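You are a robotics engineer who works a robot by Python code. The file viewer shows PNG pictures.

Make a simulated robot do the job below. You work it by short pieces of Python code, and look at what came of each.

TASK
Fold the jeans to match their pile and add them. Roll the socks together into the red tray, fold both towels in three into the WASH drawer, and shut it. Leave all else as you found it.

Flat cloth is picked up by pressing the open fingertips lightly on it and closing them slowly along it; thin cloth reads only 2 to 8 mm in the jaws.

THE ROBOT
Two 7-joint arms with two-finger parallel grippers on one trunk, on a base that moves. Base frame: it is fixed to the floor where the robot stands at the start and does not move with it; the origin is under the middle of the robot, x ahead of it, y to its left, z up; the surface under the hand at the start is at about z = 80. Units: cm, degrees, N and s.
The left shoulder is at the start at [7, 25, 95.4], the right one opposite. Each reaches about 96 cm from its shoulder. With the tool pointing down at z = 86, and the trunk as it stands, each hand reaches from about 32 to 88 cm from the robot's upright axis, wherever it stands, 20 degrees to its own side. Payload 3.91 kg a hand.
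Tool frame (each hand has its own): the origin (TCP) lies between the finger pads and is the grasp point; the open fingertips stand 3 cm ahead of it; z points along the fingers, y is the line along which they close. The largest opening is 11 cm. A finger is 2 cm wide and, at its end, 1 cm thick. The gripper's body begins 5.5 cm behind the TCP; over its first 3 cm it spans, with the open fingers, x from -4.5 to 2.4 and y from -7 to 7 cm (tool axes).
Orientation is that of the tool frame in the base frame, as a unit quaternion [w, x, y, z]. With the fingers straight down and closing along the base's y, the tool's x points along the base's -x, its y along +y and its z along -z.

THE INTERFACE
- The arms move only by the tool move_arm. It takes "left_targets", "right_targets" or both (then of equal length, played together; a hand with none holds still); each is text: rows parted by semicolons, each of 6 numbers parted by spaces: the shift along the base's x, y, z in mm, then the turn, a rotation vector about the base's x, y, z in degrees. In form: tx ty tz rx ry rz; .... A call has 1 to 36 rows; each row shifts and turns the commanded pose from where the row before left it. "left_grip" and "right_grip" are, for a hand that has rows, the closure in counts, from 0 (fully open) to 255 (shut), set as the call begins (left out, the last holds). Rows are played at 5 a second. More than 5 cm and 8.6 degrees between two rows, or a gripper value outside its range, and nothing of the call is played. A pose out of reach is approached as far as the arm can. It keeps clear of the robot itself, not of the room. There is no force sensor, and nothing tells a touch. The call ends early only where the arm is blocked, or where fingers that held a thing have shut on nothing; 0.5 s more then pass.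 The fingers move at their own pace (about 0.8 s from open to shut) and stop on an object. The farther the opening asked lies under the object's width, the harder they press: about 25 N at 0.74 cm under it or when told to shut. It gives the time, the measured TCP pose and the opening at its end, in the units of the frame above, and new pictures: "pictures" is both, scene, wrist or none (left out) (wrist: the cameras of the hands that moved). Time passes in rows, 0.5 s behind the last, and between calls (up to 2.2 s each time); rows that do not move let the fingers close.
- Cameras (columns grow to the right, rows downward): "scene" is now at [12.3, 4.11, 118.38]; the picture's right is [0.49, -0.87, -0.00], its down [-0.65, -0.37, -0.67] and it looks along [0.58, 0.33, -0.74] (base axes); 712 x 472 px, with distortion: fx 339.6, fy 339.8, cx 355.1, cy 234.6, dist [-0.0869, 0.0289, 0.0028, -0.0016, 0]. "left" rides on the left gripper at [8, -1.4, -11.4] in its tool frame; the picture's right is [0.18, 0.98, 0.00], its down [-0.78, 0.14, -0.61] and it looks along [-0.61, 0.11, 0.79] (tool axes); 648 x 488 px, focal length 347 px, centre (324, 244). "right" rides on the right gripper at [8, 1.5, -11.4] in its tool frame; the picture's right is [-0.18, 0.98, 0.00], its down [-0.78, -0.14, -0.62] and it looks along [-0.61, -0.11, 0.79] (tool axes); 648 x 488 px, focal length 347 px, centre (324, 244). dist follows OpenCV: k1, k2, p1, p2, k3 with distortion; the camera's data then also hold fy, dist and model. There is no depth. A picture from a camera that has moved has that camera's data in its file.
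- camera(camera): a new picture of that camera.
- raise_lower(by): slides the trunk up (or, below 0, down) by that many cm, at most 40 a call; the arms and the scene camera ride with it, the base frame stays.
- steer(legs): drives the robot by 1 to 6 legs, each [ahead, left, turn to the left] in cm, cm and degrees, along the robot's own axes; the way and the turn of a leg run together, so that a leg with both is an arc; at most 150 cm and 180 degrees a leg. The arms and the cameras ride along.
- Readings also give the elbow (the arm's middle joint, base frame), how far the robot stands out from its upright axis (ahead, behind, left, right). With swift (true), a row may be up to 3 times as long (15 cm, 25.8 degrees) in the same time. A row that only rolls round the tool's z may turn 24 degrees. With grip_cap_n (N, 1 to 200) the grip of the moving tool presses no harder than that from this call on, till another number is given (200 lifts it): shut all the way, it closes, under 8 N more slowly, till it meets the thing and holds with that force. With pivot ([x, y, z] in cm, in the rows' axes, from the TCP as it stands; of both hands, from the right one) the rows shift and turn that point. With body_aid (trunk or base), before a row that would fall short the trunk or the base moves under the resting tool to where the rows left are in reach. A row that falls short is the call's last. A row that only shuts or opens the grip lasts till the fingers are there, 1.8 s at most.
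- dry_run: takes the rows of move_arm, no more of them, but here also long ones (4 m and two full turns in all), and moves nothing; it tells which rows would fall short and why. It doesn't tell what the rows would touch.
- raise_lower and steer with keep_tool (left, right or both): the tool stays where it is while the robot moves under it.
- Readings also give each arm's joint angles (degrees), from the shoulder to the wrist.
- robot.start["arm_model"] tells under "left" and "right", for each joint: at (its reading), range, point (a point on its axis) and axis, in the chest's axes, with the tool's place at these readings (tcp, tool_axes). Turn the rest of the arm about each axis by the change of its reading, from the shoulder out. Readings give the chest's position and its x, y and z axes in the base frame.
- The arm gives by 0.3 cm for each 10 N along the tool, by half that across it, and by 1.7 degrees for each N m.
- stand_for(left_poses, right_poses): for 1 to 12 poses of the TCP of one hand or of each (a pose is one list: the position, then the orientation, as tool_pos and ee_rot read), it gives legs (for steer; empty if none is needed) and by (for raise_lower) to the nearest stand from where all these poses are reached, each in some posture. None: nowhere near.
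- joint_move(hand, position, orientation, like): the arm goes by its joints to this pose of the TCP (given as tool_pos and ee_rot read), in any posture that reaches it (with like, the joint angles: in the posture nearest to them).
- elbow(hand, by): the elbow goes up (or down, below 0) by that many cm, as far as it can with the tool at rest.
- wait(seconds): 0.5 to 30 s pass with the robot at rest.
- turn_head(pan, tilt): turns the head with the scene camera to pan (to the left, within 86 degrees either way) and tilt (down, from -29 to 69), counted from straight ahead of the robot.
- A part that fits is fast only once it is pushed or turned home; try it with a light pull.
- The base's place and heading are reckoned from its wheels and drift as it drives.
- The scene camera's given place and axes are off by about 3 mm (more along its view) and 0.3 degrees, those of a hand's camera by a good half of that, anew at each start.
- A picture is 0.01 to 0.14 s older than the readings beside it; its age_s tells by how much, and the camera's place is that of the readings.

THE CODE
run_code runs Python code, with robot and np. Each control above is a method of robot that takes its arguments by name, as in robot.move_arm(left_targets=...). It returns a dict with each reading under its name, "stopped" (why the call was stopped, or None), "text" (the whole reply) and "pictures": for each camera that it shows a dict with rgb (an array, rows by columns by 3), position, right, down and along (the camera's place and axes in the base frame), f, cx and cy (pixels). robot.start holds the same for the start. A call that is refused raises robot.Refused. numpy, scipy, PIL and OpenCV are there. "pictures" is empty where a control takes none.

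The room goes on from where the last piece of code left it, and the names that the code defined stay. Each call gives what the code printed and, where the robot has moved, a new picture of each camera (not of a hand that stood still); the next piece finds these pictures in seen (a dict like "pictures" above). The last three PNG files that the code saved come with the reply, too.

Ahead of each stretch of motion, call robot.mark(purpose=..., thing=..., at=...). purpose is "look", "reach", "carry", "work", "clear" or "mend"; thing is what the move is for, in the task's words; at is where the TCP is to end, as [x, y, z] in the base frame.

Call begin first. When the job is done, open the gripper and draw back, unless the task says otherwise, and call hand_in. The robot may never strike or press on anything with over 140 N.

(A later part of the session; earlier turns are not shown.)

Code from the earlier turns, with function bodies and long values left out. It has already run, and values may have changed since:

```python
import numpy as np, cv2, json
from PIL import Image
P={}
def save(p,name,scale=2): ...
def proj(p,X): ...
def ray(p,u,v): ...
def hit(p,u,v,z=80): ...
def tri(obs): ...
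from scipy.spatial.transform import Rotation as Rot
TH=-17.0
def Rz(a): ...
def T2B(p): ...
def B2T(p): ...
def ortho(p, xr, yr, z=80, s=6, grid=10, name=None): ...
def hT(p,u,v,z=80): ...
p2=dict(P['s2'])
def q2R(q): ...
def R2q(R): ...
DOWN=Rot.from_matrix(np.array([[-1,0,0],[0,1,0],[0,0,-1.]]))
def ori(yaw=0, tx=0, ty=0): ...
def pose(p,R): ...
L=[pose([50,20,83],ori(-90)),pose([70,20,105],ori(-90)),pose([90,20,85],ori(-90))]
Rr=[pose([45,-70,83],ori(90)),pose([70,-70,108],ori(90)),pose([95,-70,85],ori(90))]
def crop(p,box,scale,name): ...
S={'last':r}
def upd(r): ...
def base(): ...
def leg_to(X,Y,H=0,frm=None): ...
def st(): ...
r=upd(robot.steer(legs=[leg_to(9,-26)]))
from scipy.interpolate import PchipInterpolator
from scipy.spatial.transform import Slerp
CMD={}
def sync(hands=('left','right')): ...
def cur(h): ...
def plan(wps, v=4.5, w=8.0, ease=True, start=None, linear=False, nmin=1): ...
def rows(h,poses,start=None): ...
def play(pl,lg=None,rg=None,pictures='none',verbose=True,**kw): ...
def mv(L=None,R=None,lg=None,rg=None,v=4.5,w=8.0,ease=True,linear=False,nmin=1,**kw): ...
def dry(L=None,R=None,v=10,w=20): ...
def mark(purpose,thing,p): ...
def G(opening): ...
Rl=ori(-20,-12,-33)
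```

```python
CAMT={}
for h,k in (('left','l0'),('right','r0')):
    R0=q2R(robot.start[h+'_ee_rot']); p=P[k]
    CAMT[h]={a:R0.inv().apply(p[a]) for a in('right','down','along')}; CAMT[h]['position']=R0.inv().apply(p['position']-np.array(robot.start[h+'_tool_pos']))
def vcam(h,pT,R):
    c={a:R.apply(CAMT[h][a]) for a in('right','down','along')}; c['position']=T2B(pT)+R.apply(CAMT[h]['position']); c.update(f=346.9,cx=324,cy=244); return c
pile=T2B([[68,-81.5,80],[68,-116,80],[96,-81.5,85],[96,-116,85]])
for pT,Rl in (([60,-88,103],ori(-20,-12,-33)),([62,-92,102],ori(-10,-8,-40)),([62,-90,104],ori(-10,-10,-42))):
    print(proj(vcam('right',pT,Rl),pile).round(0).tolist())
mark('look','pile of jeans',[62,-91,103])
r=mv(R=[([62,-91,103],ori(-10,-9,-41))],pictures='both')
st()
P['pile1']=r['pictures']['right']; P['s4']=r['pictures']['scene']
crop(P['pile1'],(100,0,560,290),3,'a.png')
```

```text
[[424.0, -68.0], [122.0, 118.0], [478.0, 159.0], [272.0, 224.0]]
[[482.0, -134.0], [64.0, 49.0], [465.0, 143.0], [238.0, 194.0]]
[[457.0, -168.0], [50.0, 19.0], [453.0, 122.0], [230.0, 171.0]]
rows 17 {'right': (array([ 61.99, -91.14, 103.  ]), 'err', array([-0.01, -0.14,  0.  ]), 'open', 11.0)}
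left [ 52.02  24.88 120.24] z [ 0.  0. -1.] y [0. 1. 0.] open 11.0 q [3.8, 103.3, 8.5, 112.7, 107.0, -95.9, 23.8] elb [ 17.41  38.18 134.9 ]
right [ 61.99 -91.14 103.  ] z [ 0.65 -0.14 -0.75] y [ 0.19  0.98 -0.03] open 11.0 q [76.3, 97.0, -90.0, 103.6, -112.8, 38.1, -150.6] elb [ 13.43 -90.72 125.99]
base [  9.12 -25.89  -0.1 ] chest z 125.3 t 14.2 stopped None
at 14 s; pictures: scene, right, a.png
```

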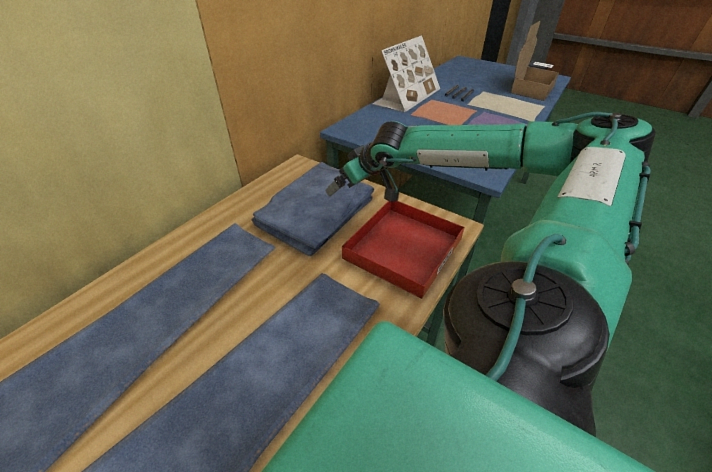

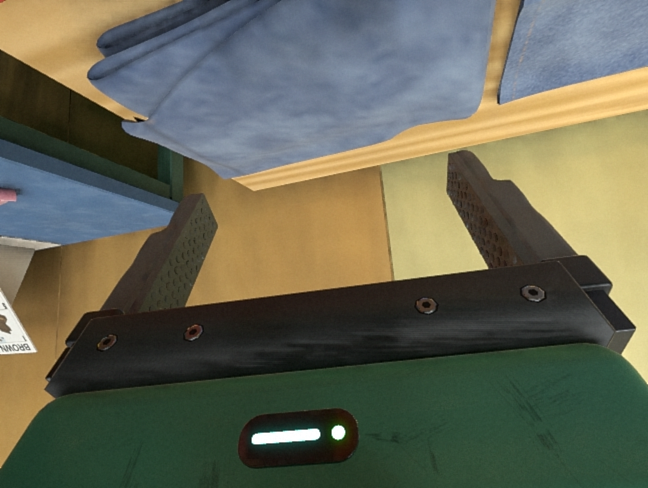

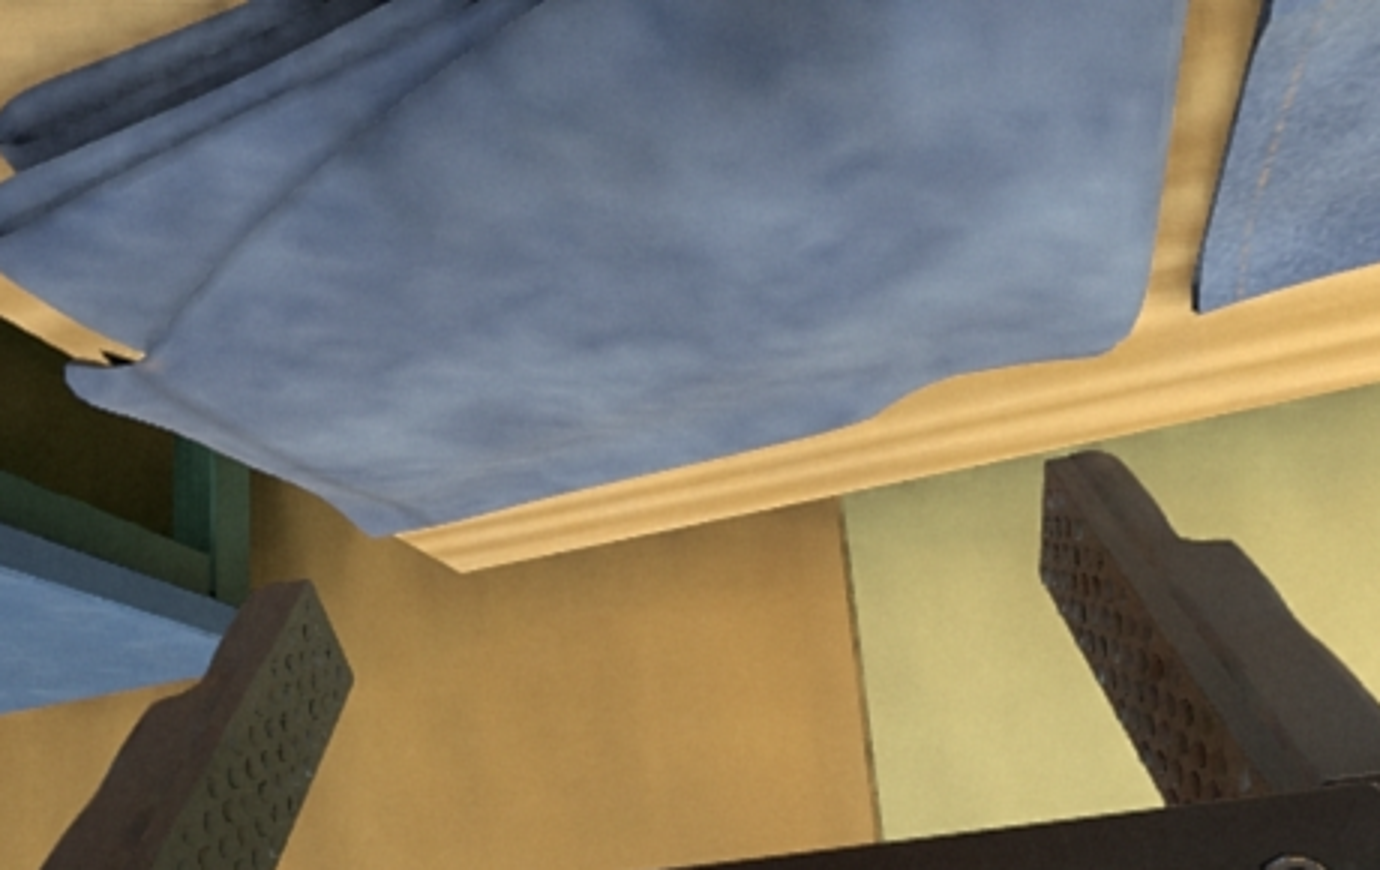

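```python
for pT,Rl in (([54,-86,100],ori(-25,-14,-26)),([52,-84,102],ori(-30,-16,-24)),([52,-86,98],ori(-30,-14,-30)),([50,-84,99],ori(-25,-16,-28))):
    print(proj(vcam('right',pT,Rl),pile).round(0).tolist())
ortho(P['pile1'],(60,105),(-125,-70),z=84.5,s=16,grid=5,name='a.png')
ortho(P['s4'],(25,115),(-130,-20),z=80,s=10,name='b.png');
```

```text
[[444.0, 57.0], [193.0, 192.0], [508.0, 219.0], [315.0, 272.0]]
[[439.0, 62.0], [220.0, 196.0], [521.0, 210.0], [336.0, 269.0]]
[[448.0, 60.0], [208.0, 208.0], [522.0, 202.0], [332.0, 268.0]]
[[442.0, 92.0], [208.0, 200.0], [502.0, 226.0], [319.0, 269.0]]
at 14 s; pictures: a.png, b.png
```

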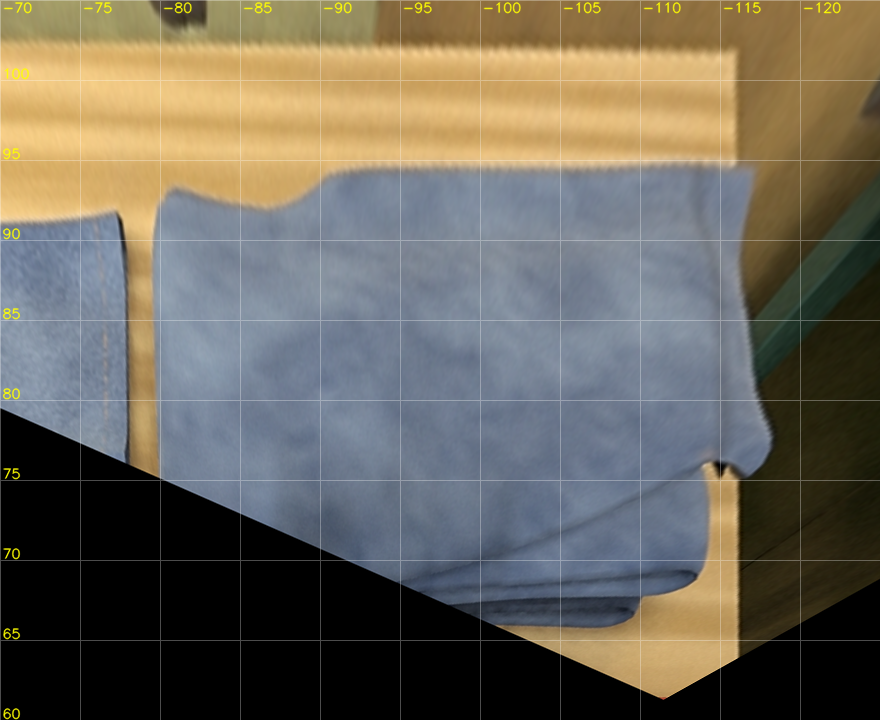

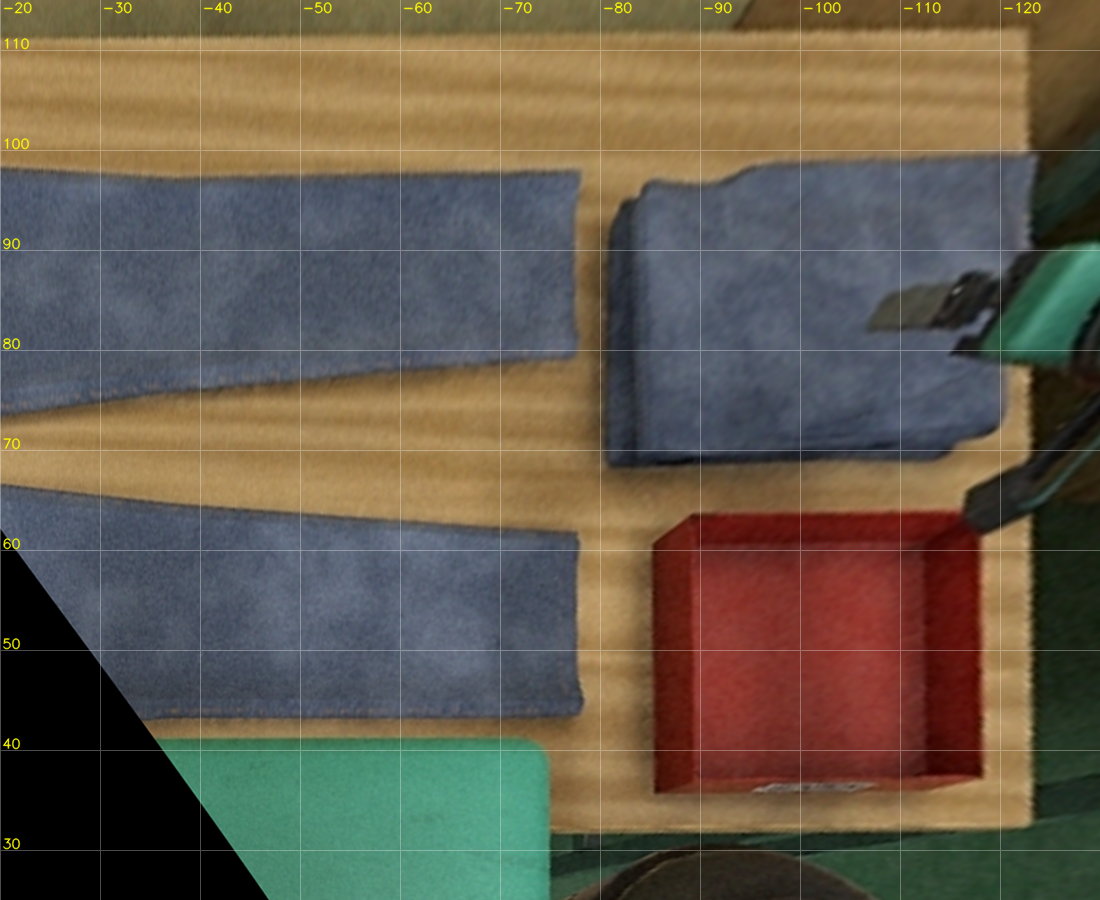

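```python
AM=robot.start['arm_model']
def fk(h,q,full=False):
    m=AM[h]; R=np.eye(3); t=np.zeros(3); pts=[];axs=[]
    for i in range(7):
        p=np.array(m['point'][i]);a=np.array(m['axis'][i]);a=a/np.linalg.norm(a)
        pts.append(R@p+t);axs.append(R@a)
        Ri=Rot.from_rotvec(a*np.radians(q[i]-m['at'][i])).as_matrix()
        t=R@(p-Ri@p)+t; R=R@Ri
    T=R@np.array(m['tool_axes']).T; X=R@np.array(m['tcp'])+t
    return (X,T,np.array(pts),np.array(axs)) if full else (X,T)
r=S['last']; 
for h in('left','right'):
    X,T=fk(h,r[h+'_joint angles']); C=np.array(r['chest axes']); 
    print(C@X+r['chest position'],C.T@X+r['chest position'],r[h+'_tool_pos'])
tr=T2B([[24,-26,80],[31,-26,80],[24,-26,110],[24,-26,40],[10,-26,80]])
for pT,Rl in (([55,22,118],ori(-110,-25,12)),([55,22,118],ori(-100,-30,15)),([55,22,118],ori(-90,-25,10))):
    print(proj(vcam('left',pT,Rl),tr).round(0).tolist())
dry(L=[([55,22,118],ori(-100,-30,15))])
```

```text
[ 27.34  33.15 120.65] [ 56.64   8.51 120.55] [57.02, 8.58, 120.24]
[ 70.57 -75.01 103.35] [  32.34 -105.36  103.07] [32.63, -105.28, 103.0]
[[255.0, 180.0], [284.0, 180.0], [222.0, 309.0], [285.0, 62.0], [200.0, 181.0]]
[[245.0, 139.0], [275.0, 144.0], [192.0, 264.0], [295.0, 17.0], [187.0, 129.0]]
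[[199.0, 151.0], [231.0, 160.0], [129.0, 277.0], [260.0, 43.0], [136.0, 133.0]]
dry n= 6 every row is in reach
at 14 s; pictures: scene
```

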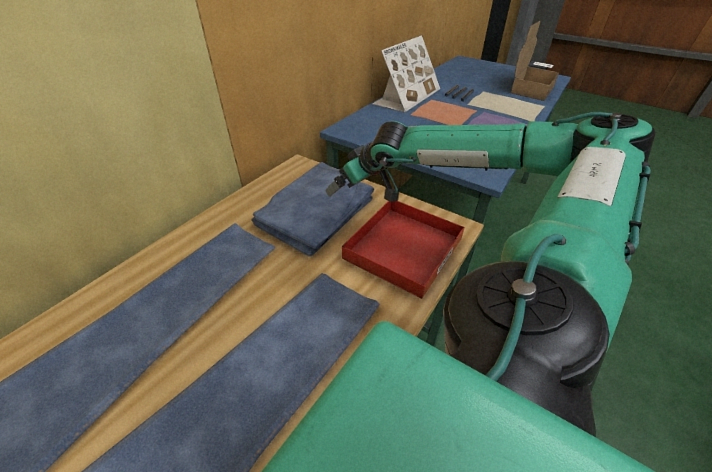

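```python
mark('look','pile of jeans and the gap to the table',[52,-84,101])
r=mv(L=[([55,22,118],ori(-103,-30,15))],R=[([52,-84,101],ori(-30,-16,-26))],pictures='both')
st()
P['pile2']=r['pictures']['right']; P['body']=r['pictures']['left']
Image.fromarray(P['pile2']['rgb'][:300,100:560][::-1,::-1].astype(np.uint8)).resize((1380,900),Image.BICUBIC).save('a.png')
crop(P['body'],(0,0,500,300),3,'b.png')
```

```text
rows 15 {'left': (array([ 54.96,  21.89, 118.04]), 'err', array([-0.04, -0.11,  0.04]), 'open', 11.0), 'right': (array([ 51.98, -84.09, 101.07]), 'err', array([-0.02, -0.09,  0.07]), 'open', 11.0)}
left [ 54.96  21.89 118.04] z [-0.25 -0.5  -0.83] y [ 0.96 -0.26 -0.13] open 11.0 q [-24.9, 106.7, 23.7, 96.0, 137.6, -94.6, -90.4] elb [ 22.89  37.33 135.79]
right [ 51.98 -84.09 101.07] z [ 0.44 -0.27 -0.86] y [ 0.5   0.86 -0.01] open 11.0 q [76.6, 103.1, -92.4, 123.5, -124.5, 58.7, -117.3] elb [  9.38 -90.18 127.02]
base [  9.12 -25.89  -0.1 ] chest z 125.39 t 17.7 stopped None
at 18 s; pictures: scene, right, left, a.png, b.png
```

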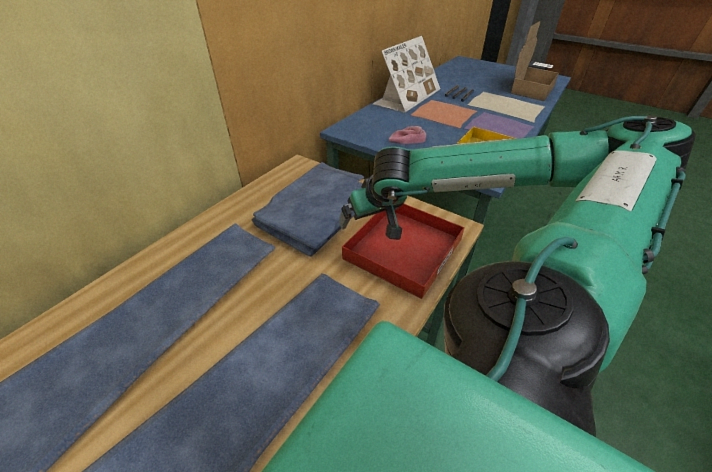

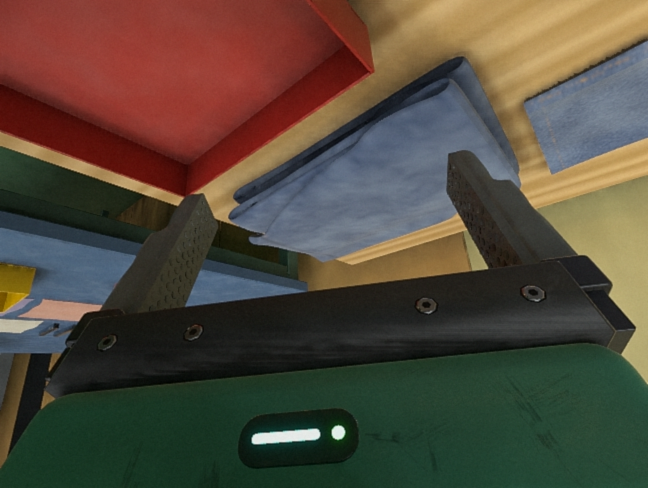

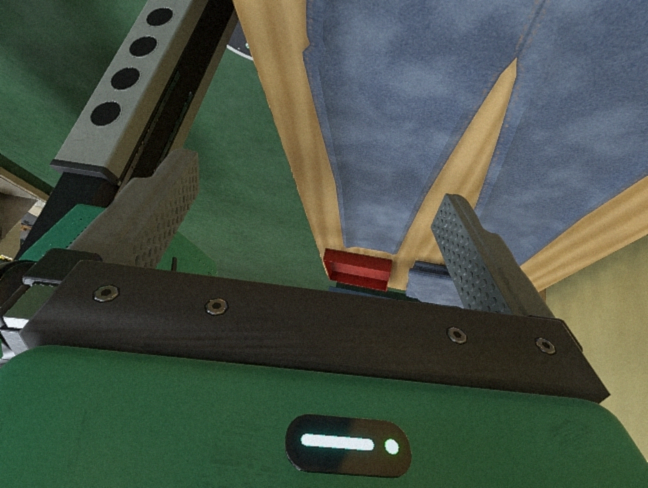

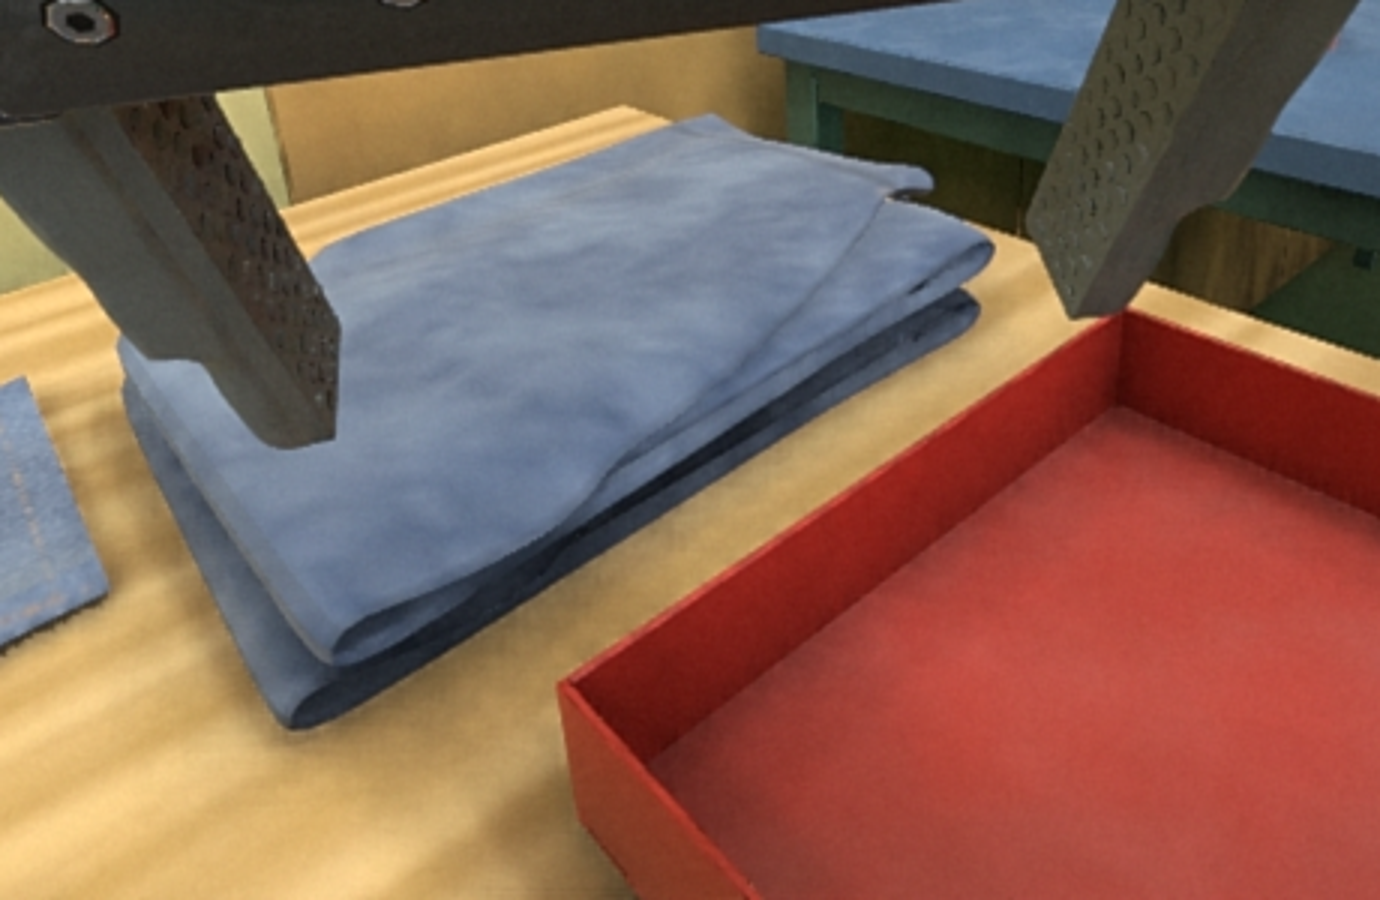

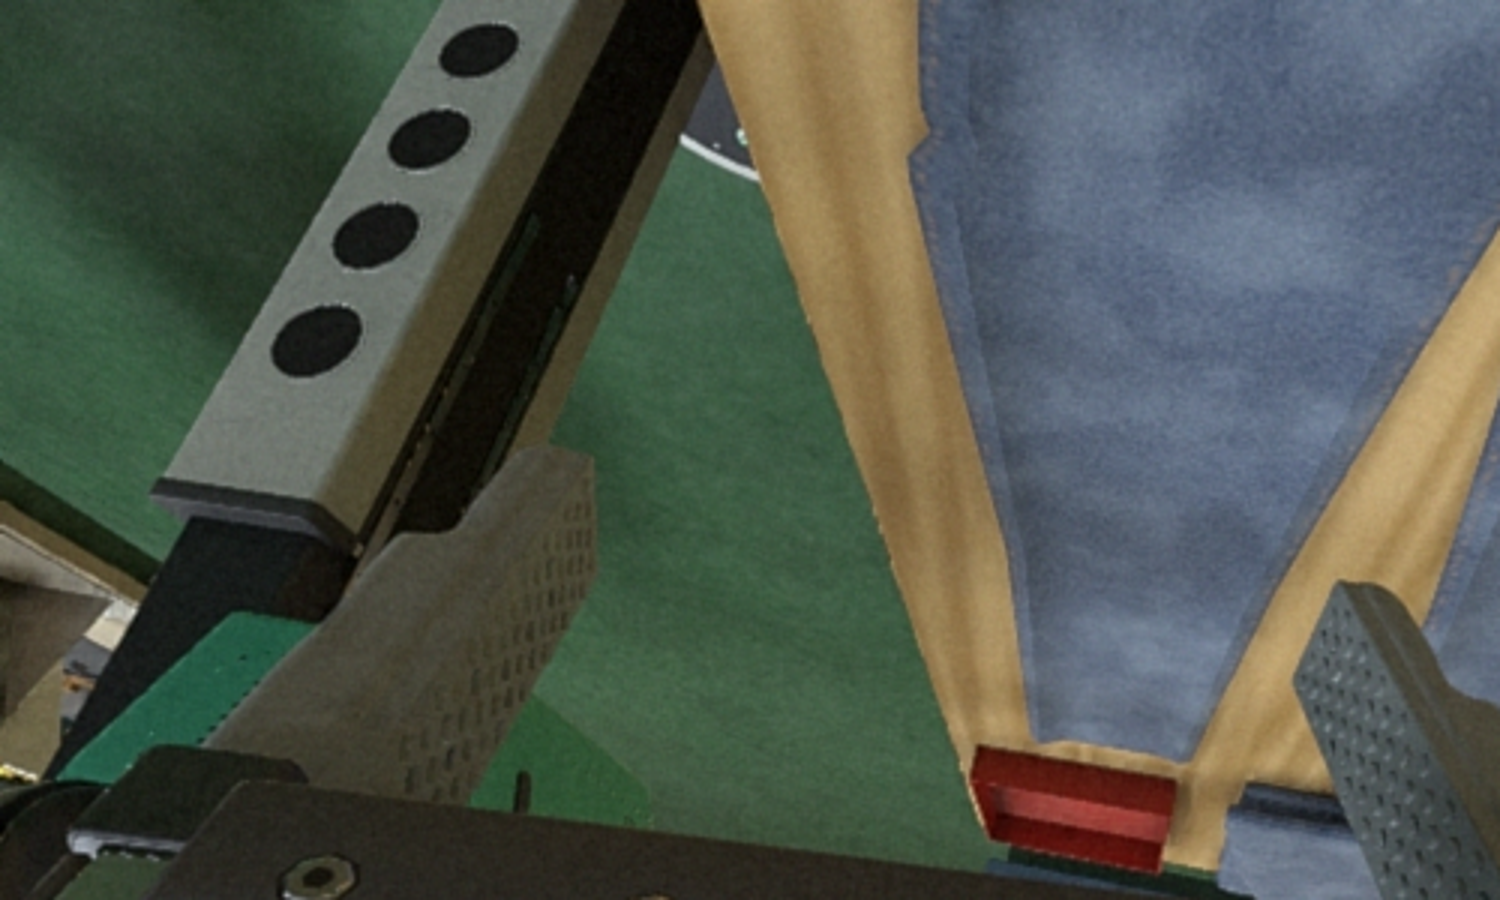

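```python
def hitplane(p,u,v,ax,val):
    d=B2T(ray(p,u,v));o=B2T(p['position']); return o+d*(val-o[ax])/d[ax]
for uv in [(81,204),(103,207),(20,258),(178,231),(200,250),(217,268),(50,165),(103,167),(120,183)]:
    print(uv,[hitplane(P['body'],*uv,1,y) for y in(-9,-14,-19,-38)])
print('pile top',tri([(P['pile1'],122,123),(P['pile2'],249,240)]))
def tT(obs):
    X,e=tri(obs); return B2T(X),e
print('pile waist far corner',tT([(P['pile1'],226,179),(P['pile2'],322,262),(P['s4'],319,163),(P['s2'],446,137.5)]))
print('pile near right',tT([(P['pile1'],88,75),(P['pile2'],229,218),(P['s4'],374,188),(P['s2'],492,164)]))
print('pile near left top',tT([(P['pile2'],448,87),(P['s4'],313,247),(P['s2'],439,198),(P['s1'],684,175)]))
print('pile near left bottom',tT([(P['pile2'],463,57),(P['s4'],311,256),(P['s2'],433,204.5),(P['s1'],665,185)]))
```

```text
(81, 204) [array([  9.96,  -9.  , 107.55]), array([  4.48, -14.  , 105.74]), array([ -1.  , -19.  , 103.92]), array([-21.82, -38.  ,  97.01])]
(103, 207) [array([ 13.92,  -9.  , 107.42]), array([  8.89, -14.  , 105.59]), array([  3.87, -19.  , 103.75]), array([-15.22, -38.  ,  96.79])]
(20, 258) [array([  4.69,  -9.  , 117.65]), array([ -1.39, -14.  , 116.99]), array([ -7.48, -19.  , 116.34]), array([-30.59, -38.  , 113.84])]
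(178, 231) [array([ 27.57,  -9.  , 109.09]), array([ 24.11, -14.  , 107.45]), array([ 20.66, -19.  , 105.81]), array([  7.53, -38.  ,  99.58])]
(200, 250) [array([ 31.95,  -9.  , 111.29]), array([ 28.99, -14.  , 109.9 ]), array([ 26.04, -19.  , 108.51]), array([ 14.82, -38.  , 103.24])]
(217, 268) [array([ 35.31,  -9.  , 113.35]), array([ 32.75, -14.  , 112.2 ]), array([ 30.18, -19.  , 111.05]), array([ 20.43, -38.  , 106.68])]
(50, 165) [array([  0.58,  -9.  , 101.67]), array([ -5.97, -14.  ,  99.18]), array([-12.53, -19.  ,  96.69]), array([-37.44, -38.  ,  87.22])]
(103, 167) [array([ 10.39,  -9.  , 100.58]), array([  4.96, -14.  ,  97.96]), array([ -0.47, -19.  ,  95.35]), array([-21.1, -38. ,  85.4])]
(120, 183) [array([ 14.76,  -9.  , 102.94]), array([  9.83, -14.  , 100.6 ]), array([  4.91, -19.  ,  98.25]), array([-13.81, -38.  ,  89.33])]
pile top (array([  37.29, -132.38,   85.44]), [array([-0.,  0.]), array([ 0., -0.])])
pile waist far corner (array([  93.05, -115.83,   85.13]), [array([-0.4, -0.9]), array([1.6, 0. ]), array([ 1.6, -0. ]), array([-0.8, -0.4])])
pile near right (array([  67.19, -111.6 ,   85.89]), [array([-3.6, -1.3]), array([-2.3,  2.7]), array([-0.6,  1.5]), array([-0.9, -0.5])])
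pile near left top (array([ 66.01, -80.71,  84.68]), [array([-1. , -7.3]), array([2.5, 0.5]), array([-0.6, -1.4]), array([-2.5, -2.2])])
pile near left bottom (array([ 66.92, -79.43,  81.66]), [array([-4.9, -6.1]), array([-0.2,  0.6]), array([-0.7, -0.4]), array([ 0.5, -2.4])])
at 18 s; pictures: none, as the robot has not moved
```

```python
mark('reach','jeans, far leg',[94,-70,92])
r=mv(L=[([83,17,108],ori(-90))],R=[([86,-70,108],ori(-90))],lg=G(5),rg=G(5))
r=upd(robot.steer(legs=[[8,0,0]]))
r=upd(robot.raise_lower(by=-14))
r=upd(robot.turn_head(pan=0,tilt=52)); sync(); st()
P['s5']=r['pictures']['scene']
ortho(P['s5'],(30,115),(-100,45),s=10,name='a.png');
```

```text
rows 10 {'left': (array([ 82.9 ,  16.9 , 107.97]), 'err', array([-0.1 , -0.1 , -0.03]), 'open', 4.97), 'right': (array([ 86.11, -70.19, 108.03]), 'err', array([ 0.11, -0.19,  0.03]), 'open', 5.03)}
left [90.66 17.02 94.04] z [ 0. -0. -1.] y [ 1. -0.  0.] open 4.97 q [-63.5, 146.5, 33.8, 60.7, 131.7, -69.3, -82.1] elb [ 54.99  20.6  124.99]
right [ 94.03 -70.02  94.03] z [ 0.   -0.01 -1.  ] y [1. 0. 0.] open 5.03 q [87.9, 38.4, -80.5, 48.0, -97.1, 94.7, -80.8] elb [ 56.79 -73.93 110.5 ]
base [ 16.7  -25.71   0.  ] chest z 111.28 t 26.6 stopped None
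at 27 s; pictures: scene, right, left, a.png
```

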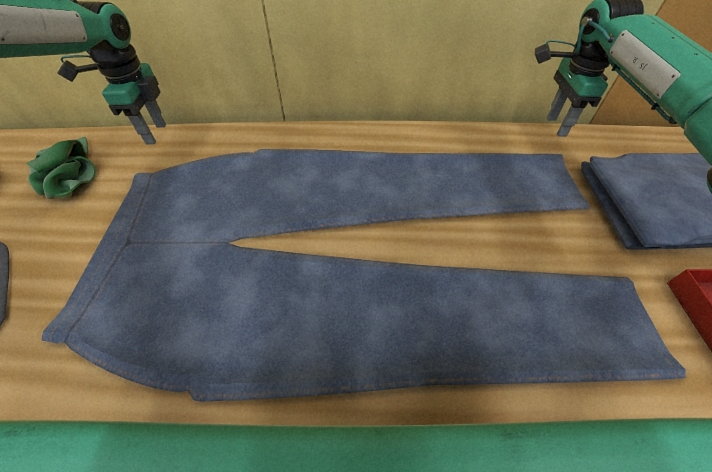

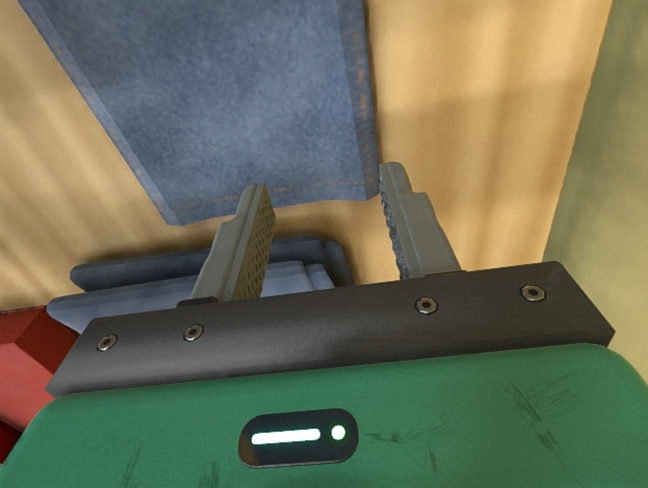

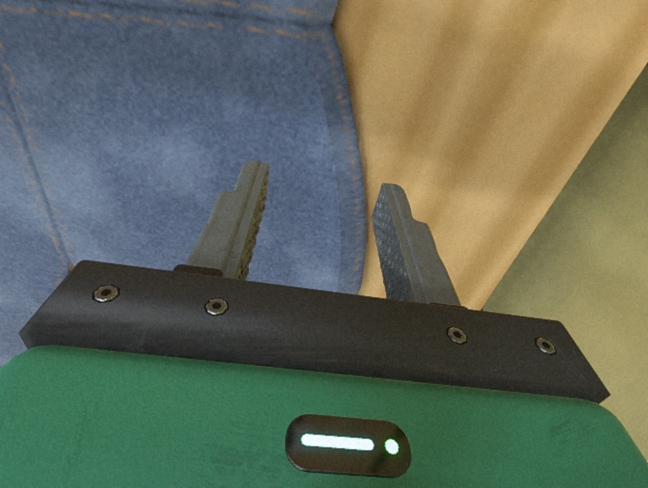

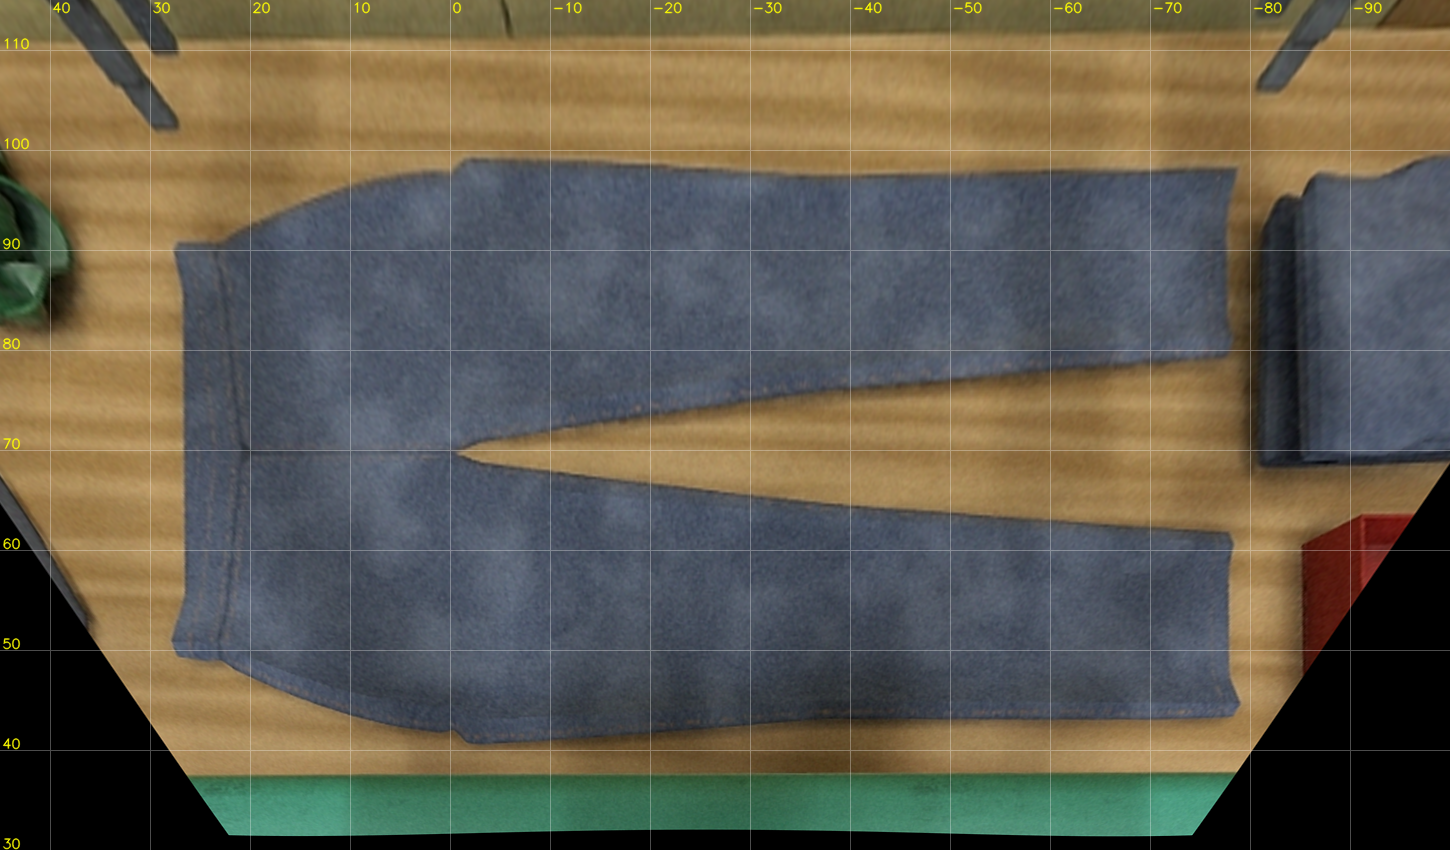

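```python
P['l5']=seen['left'];P['r5']=seen['right']
a=ortho(P['l5'],(80,105),(0,30),s=20,grid=5); b=ortho(P['r5'],(75,105),(-85,-60),s=20,grid=5)
Image.fromarray(a).save('a.png');Image.fromarray(b).save('b.png')
Lw=[([91.5,17,83],ori(-90)),([86,17,95],ori(-90,0,0)),([70,17,101],ori(-90,0,-10)),([55,17,94],ori(-90,0,-30)),([47,17,85],ori(-90,0,-40))]
Rw=[([95,-70,83],ori(-90)),([88,-70,98],ori(-90,0,0)),([68,-70,104],ori(-90,0,-10)),([53,-70,96],ori(-90,0,-30)),([44,-70,85],ori(-90,0,-40))]
dry(L=Lw,v=5,w=8);dry(R=Rw,v=5,w=8);
```

```text
dry n= 15 left hand would fall short: row 1, 2, 13, 14, 15 (row 1: joint 1, 2 at its end (1 is at the shoulder); short by 2.5 cm and 0.0 degrees; the last pose is in reach with the trunk moved by 10.0 cm; with body_aid the robot looks for a place from which the rows are in reach)
dry n= 17 right hand would fall short: row 14, 15, 16, 17 (row 14: joint 4 at its end (1 is at the shoulder); short by 0.7 cm and 1.0 degrees; the last pose is in reach with the trunk moved by 10.0 cm; with body_aid the robot looks for a place from which the rows are in reach)
at 27 s; pictures: scene, a.png, b.png
```

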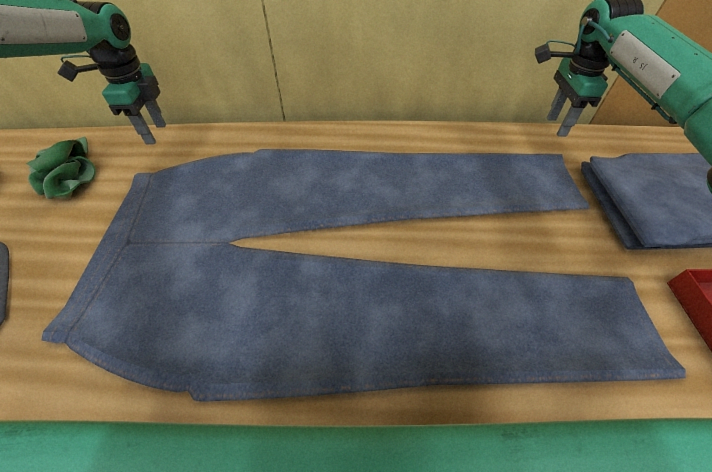

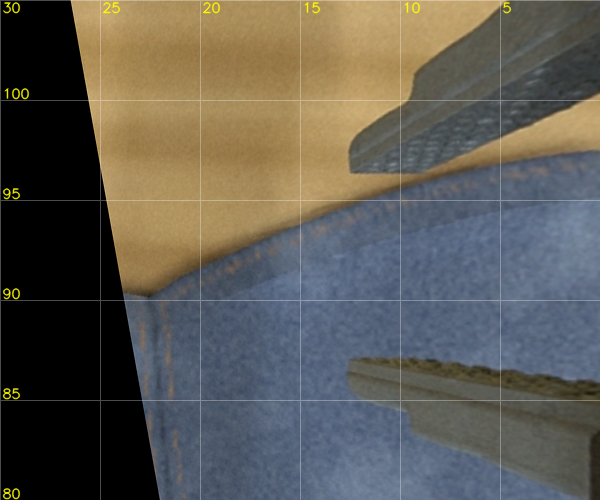

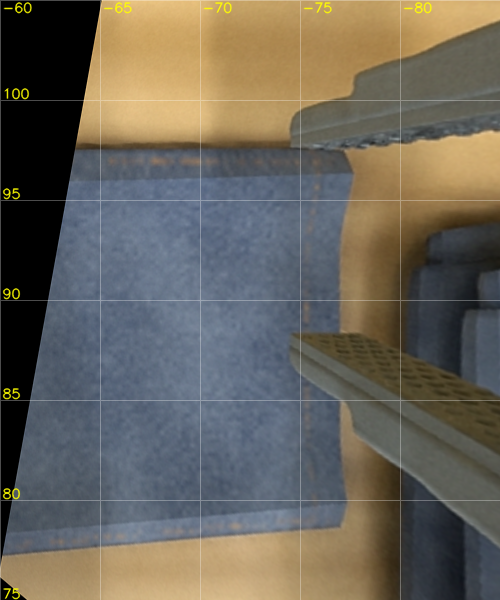

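```python
from scipy.optimize import least_squares
def chest(r=None):
    r=r or S['last']; return np.array(r['chest position']),np.array(r['chest axes']).T
def chest_at(X,Y,Z,H=0): return T2B([X,Y,Z])+T2B([0.45,0.2,0]),Rz(TH+H)
def fkT(h,q,ch=None):
    c,C=ch or chest(); X,T,pts,_=fk(h,q,True); return B2T(C@X+c),C@T,B2T(pts@C.T+c)
def ik(h,pT,R,q0,ch=None,ez=None,wq=0.01):
    c,C=ch or chest(); Xt=C.T@(T2B(pT)-c); Tt=C.T@R.as_matrix(); lim=np.array(AM[h]['range'])
    q0=np.clip(np.array(q0,float),lim[:,0]+.1,lim[:,1]-.1)
    def f(q):
        X,T,pts,_=fk(h,q,True)
        e=[X-Xt,Rot.from_matrix(T@Tt.T).as_rotvec(degrees=True)*0.5,(q-q0)*wq]
        if ez is not None: e.append([(pts[3][2]-ez)*0.05])
        return np.concatenate(e)
    s=least_squares(f,q0,bounds=(lim[:,0],lim[:,1])); e=f(s.x)
    return s.x,np.linalg.norm(e[:3]),np.linalg.norm(e[3:6])*2
q0=np.array(S['last']['left_joint angles'])
for like in ([88,38,-80,48,83,-95,-81],[105,35,-125,58,125,-75,-81],[115,33,-143,60,131,-69,-82]):
    q1,e,eo=ik('left',[91,17,94],ori(-90),like); print(q1,e,eo)
    for s in np.linspace(0,1,7): 
        X,T,pts=fkT('left',q0+(q1-q0)*s); print('   ',X,pts[3])
```

```text
[ 86.5   42.48 -79.76  58.38  83.75 -95.23 -74.8 ] 0.005379609507359714 0.00722595425288926
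    [90.38 16.85 94.38] [ 55.26  20.33 125.03]
    [ 78.9   43.41 107.61] [ 41.58  29.81 130.27]
    [ 62.66  57.83 104.59] [ 29.45  36.28 125.28]
    [56.72 58.36 90.74] [ 25.39  39.04 114.09]
    [64.61 48.   79.74] [ 31.31  37.84 104.1 ]
    [79.03 32.42 80.72] [ 43.53  32.88 101.93]
    [91.   17.   93.99] [ 54.9   24.76 109.83]
[ 109.62   37.73 -129.97   58.4   118.45  -75.89  -78.57] 0.002083867883431711 0.004526844144476758
    [90.38 16.85 94.38] [ 55.26  20.33 125.03]
    [ 76.48  46.49 107.07] [ 39.95  30.33 130.84]
    [58.7  59.76 99.36] [ 27.26  36.86 124.34]
    [55.92 55.15 81.63] [ 25.28  39.13 111.94]
    [67.36 39.72 72.17] [ 34.51  37.06 103.85]
    [81.29 24.35 77.16] [ 47.76  31.19 107.08]
    [91.   17.   93.99] [ 55.24  22.44 121.08]
[ 114.62   33.37 -144.13   58.41  130.54  -70.58  -82.37] 0.0006864173710711643 0.0014445973531102478
    [90.38 16.85 94.38] [ 55.26  20.33 125.03]
    [ 75.54  47.47 106.32] [ 39.41  30.7  130.68]
    [57.48 59.85 96.54] [ 26.73  37.23 123.33]
    [56.01 52.87 77.7 ] [ 25.81  39.11 110.39]
    [68.23 35.64 69.19] [ 36.36  36.35 103.08]
    [81.64 21.02 75.47] [ 49.85  29.69 108.26]
    [91.   17.   93.99] [ 55.77  20.19 124.07]
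at 27 s; pictures: none, as the robot has not moved
```

```python
q1,e,eo=ik('left',[91,17,94],ori(-90),[88,38,-80,48,83,-95,-81])
for pm in ([58,25,100],[62,22,100],[66,22,100]):
    qm,e,eo=ik('left',pm,ori(-90),[-25,106,23,96,110,-94,-90],ez=9); print(pm,qm,e,eo)
    for s in np.linspace(0,1,7): 
        X,T,pts=fkT('left',qm+(q1-qm)*s); print('   ',X,pts[3],T[2,2])
```

```text
[58, 25, 100] [ 13.98 106.17 -12.85 117.72 104.78 -84.16 -67.  ] 0.04111533309770703 0.059403172652012434
    [ 58.04  24.99 100.  ] [ 23.37  37.62 122.29] -1.0000489202497043
    [61.47 28.9  96.6 ] [ 24.35  38.99 114.98] -0.9920146359877141
    [66.04 30.01 92.37] [ 28.22  38.86 108.75] -0.9761948234312471
    [71.84 28.42 88.87] [ 34.31  37.27 104.67] -0.9656170357951132
    [78.39 24.95 87.46] [ 41.59  34.29 103.41] -0.9698199631902414
    [84.98 20.79 88.99] [ 48.85  30.05 105.22] -0.9873839689507649
    [91.   17.   93.99] [ 54.9   24.76 109.83] -1.0000494468070231
[62, 22, 100] [-17.32 102.36  21.38 114.88 102.31 -88.22 -61.39] 0.010042451866040952 0.02058742148896253
    [ 62.01  22.   100.  ] [ 28.59  38.02 119.72] -1.00004940846138
    [63.   28.96 96.84] [ 26.04  39.06 113.24] -0.9925498044090358
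    [65.5  31.52 91.54] [ 27.61  38.71 106.54] -0.9715534986702613
    [70.44 29.77 86.7 ] [ 32.87  36.98 101.69] -0.9504146375599164
    [77.16 25.28 84.7 ] [ 40.48  33.97 100.27] -0.9502969122004572
    [84.38 20.35 86.89] [ 48.51  29.82 103.07] -0.9773648034617748
    [91.   17.   93.99] [ 54.9   24.76 109.83] -1.0000494468070231
[66, 22, 100] [-30.22 107.76  30.98 108.5  104.47 -84.64 -63.27] 0.008114429240874608 0.0159126396520735
    [ 66.  22. 100.] [ 32.18  36.89 121.95] -1.000049434501118
    [64.64 31.85 97.76] [ 26.94  38.76 116.19] -0.9952847938039137
    [64.86 35.91 91.88] [ 26.46  39.   108.76] -0.9773530454352651
    [68.81 34.11 85.81] [ 30.87  37.59 102.51] -0.9523322178244228
    [75.8  28.42 83.09] [38.78 34.6  99.93] -0.945469559855549
    [83.79 21.83 85.61] [ 47.73  30.24 102.4 ] -0.972940433433364
    [91.   17.   93.99] [ 54.9   24.76 109.83] -1.0000494468070233
at 27 s; pictures: none, as the robot has not moved
```

```python
mark('mend','left arm posture for the jeans',[91,17,100])
r=mv(L=[([58,25,106],None)]); st()
qm=np.array(r['left_joint angles'])
q1,e,eo=ik('left',[90,17,100],ori(-90),[92,38,-85,55,88,-95,-75]); print(q1)
path=np.array([fkT('left',qm+(q1-qm)*s)[0] for s in np.linspace(0,1,9)]); print(path)
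if path[:,2].min()>91 and path[:,1].max()<37:
    r=upd(robot.joint_move(hand='left',position=[float(a) for a in T2B([90,17,100])],orientation=R2q(ori(-90)),like=[float(a) for a in q1])); sync(['left']); st()
```

```text
rows 10 {'left': (array([ 58.06,  24.89, 106.  ]), 'err', array([ 0.06, -0.11,  0.  ]), 'open', 4.97)}
left [ 58.06  24.89 106.  ] z [ 0.01 -0.   -1.  ] y [ 1.   -0.01  0.01] open 4.97 q [14.1, 110.3, -6.3, 115.8, 111.2, -88.3, -68.6] elb [ 22.49  36.88 125.11]
right [ 93.97 -70.    94.07] z [ 0.   -0.01 -1.  ] y [1. 0. 0.] open 5.03 q [87.8, 38.1, -80.5, 47.4, -97.1, 94.6, -81.1] elb [ 56.86 -73.8  110.52]
base [ 16.7  -25.71   0.  ] chest z 111.34 t 28.9 stopped None
[ 93.9   43.43 -84.77  59.72  88.56 -98.26 -73.83]
[[ 57.76  24.72 106.27]
 [ 59.66  28.64 103.72]
 [ 62.39  30.75 100.23]
 [ 66.13  30.88  96.65]
 [ 70.73  29.28  93.84]
 [ 75.79  26.46  92.43]
 [ 80.92  23.07  92.82]
 [ 85.75  19.77  95.27]
 [ 90.    17.    99.99]]
left [ 90.03  17.   100.  ] z [-0. -0. -1.] y [ 1.  0. -0.] open 4.97 q [92.4, 43.8, -81.0, 61.1, 86.3, -100.0, -72.9] elb [ 54.06  25.62 113.  ]
right [ 94.03 -70.    94.06] z [ 0.   -0.01 -1.  ] y [1. 0. 0.] open 5.03 q [87.9, 38.4, -80.5, 48.0, -97.1, 94.6, -80.8] elb [ 56.79 -73.93 110.51]
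base [ 16.7  -25.71   0.  ] chest z 111.34 t 32.7 stopped None
at 33 s; pictures: scene, left
```

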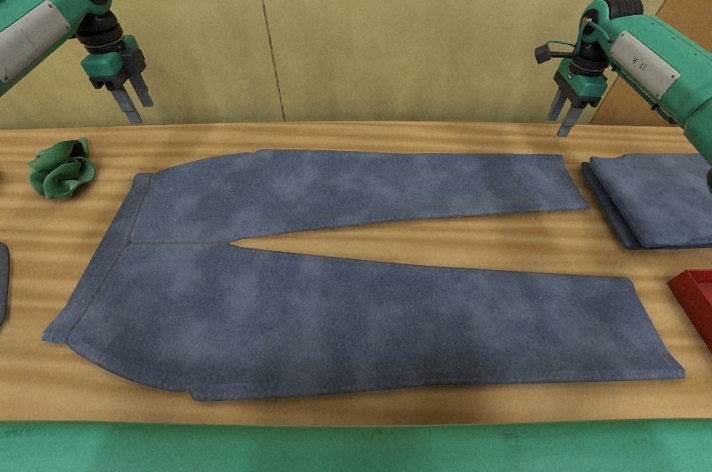

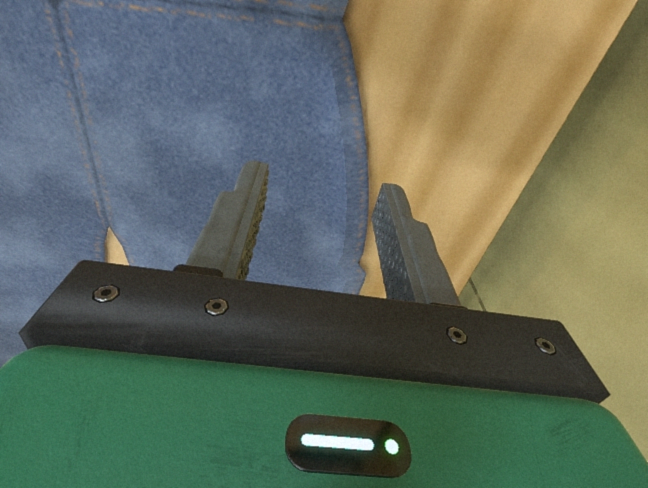

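```python
mark('reach','jeans, far leg outer seam',[95.6,-70,83])
r=mv(L=[([91.1,17,85],ori(-90))],R=[([95.6,-70,85],ori(-90))])
r=mv(L=[([91.1,17,82.9],None)],R=[([95.6,-70,82.9],None)],v=1.0,pictures='wrist'); st()
```

```text
rows 5 {'left': (array([91.1 , 17.04, 84.99]), 'err', array([-0.  ,  0.04, -0.01]), 'open', 4.97), 'right': (array([ 95.58, -69.94,  85.09]), 'err', array([-0.02,  0.06,  0.09]), 'open', 5.03)}
rows 4 {'left': (array([91.1, 17. , 83.4]), 'err', array([ 0. , -0. ,  0.5]), 'open', 4.95), 'right': (array([ 95.54, -69.95,  83.33]), 'err', array([-0.06,  0.05,  0.43]), 'open', 5.03)}
left [91.1 17.  83.4] z [ 0.  0. -1.] y [1. 0. 0.] open 4.95 q [79.3, 41.7, -83.0, 57.0, 83.3, -85.3, -75.1] elb [ 54.63  24.52 105.78]
right [ 95.54 -69.95  83.33] z [ 0. -0. -1.] y [1. 0. 0.] open 5.03 q [80.1, 33.3, -81.3, 38.1, -97.9, 85.3, -85.4] elb [ 58.26 -70.85 105.81]
base [ 16.7  -25.71   0.  ] chest z 111.38 t 35.9 stopped None
at 36 s; pictures: scene, right, left
```

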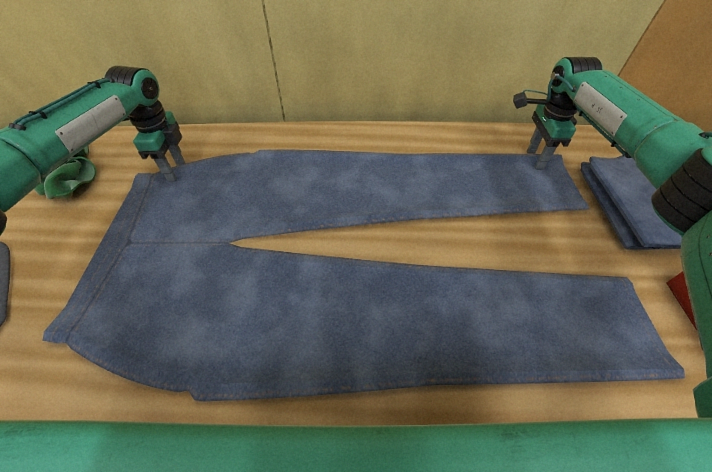

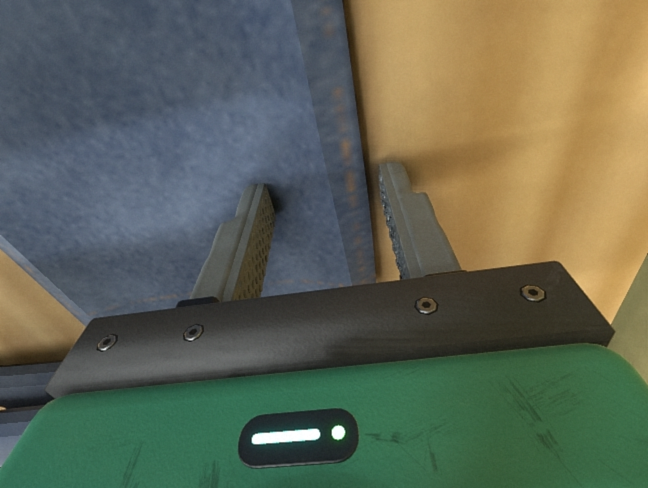

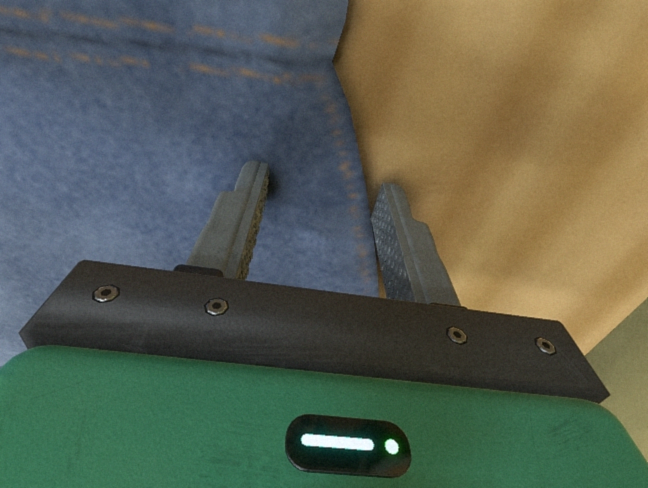

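```python
mark('work','pinch the jeans',[93.4,-70,83.2])
r=mv(L=[([88.9,17,83.15],None)],R=[([93.4,-70,83.1],None)],lg=255,rg=255,v=0.6,ease=False,grip_cap_n=7)
r=mv(L=[([88.7,17,84.5],None)],R=[([93.2,-70,84.5],None)],lg=255,rg=255,v=0.7,ease=False,grip_cap_n=200,pictures='wrist'); st()
```

```text
rows 4 {'left': (array([88.92, 16.96, 83.43]), 'err', array([ 0.02, -0.04,  0.28]), 'open', 3.03), 'right': (array([ 93.33, -69.9 ,  83.35]), 'err', array([-0.07,  0.1 ,  0.25]), 'open', 3.13)}
rows 3 {'left': (array([88.65, 16.95, 84.55]), 'err', array([-0.05, -0.05,  0.05]), 'open', 0.43), 'right': (array([ 93.09, -69.94,  84.59]), 'err', array([-0.11,  0.06,  0.09]), 'open', 0.41)}
left [88.65 16.95 84.55] z [-0.  0. -1.] y [ 1.  0. -0.] open 0.43 q [79.2, 46.2, -82.2, 65.3, 83.1, -86.7, -71.3] elb [ 52.53  26.84 106.2 ]
right [ 93.09 -69.94  84.59] z [ 0.  0. -1.] y [1. 0. 0.] open 0.41 q [80.0, 39.7, -81.0, 50.2, -97.6, 86.6, -79.7] elb [ 55.86 -74.62 106.1 ]
base [ 16.69 -25.71   0.  ] chest z 111.33 t 38.3 stopped None
at 38 s; pictures: scene, right, left
```

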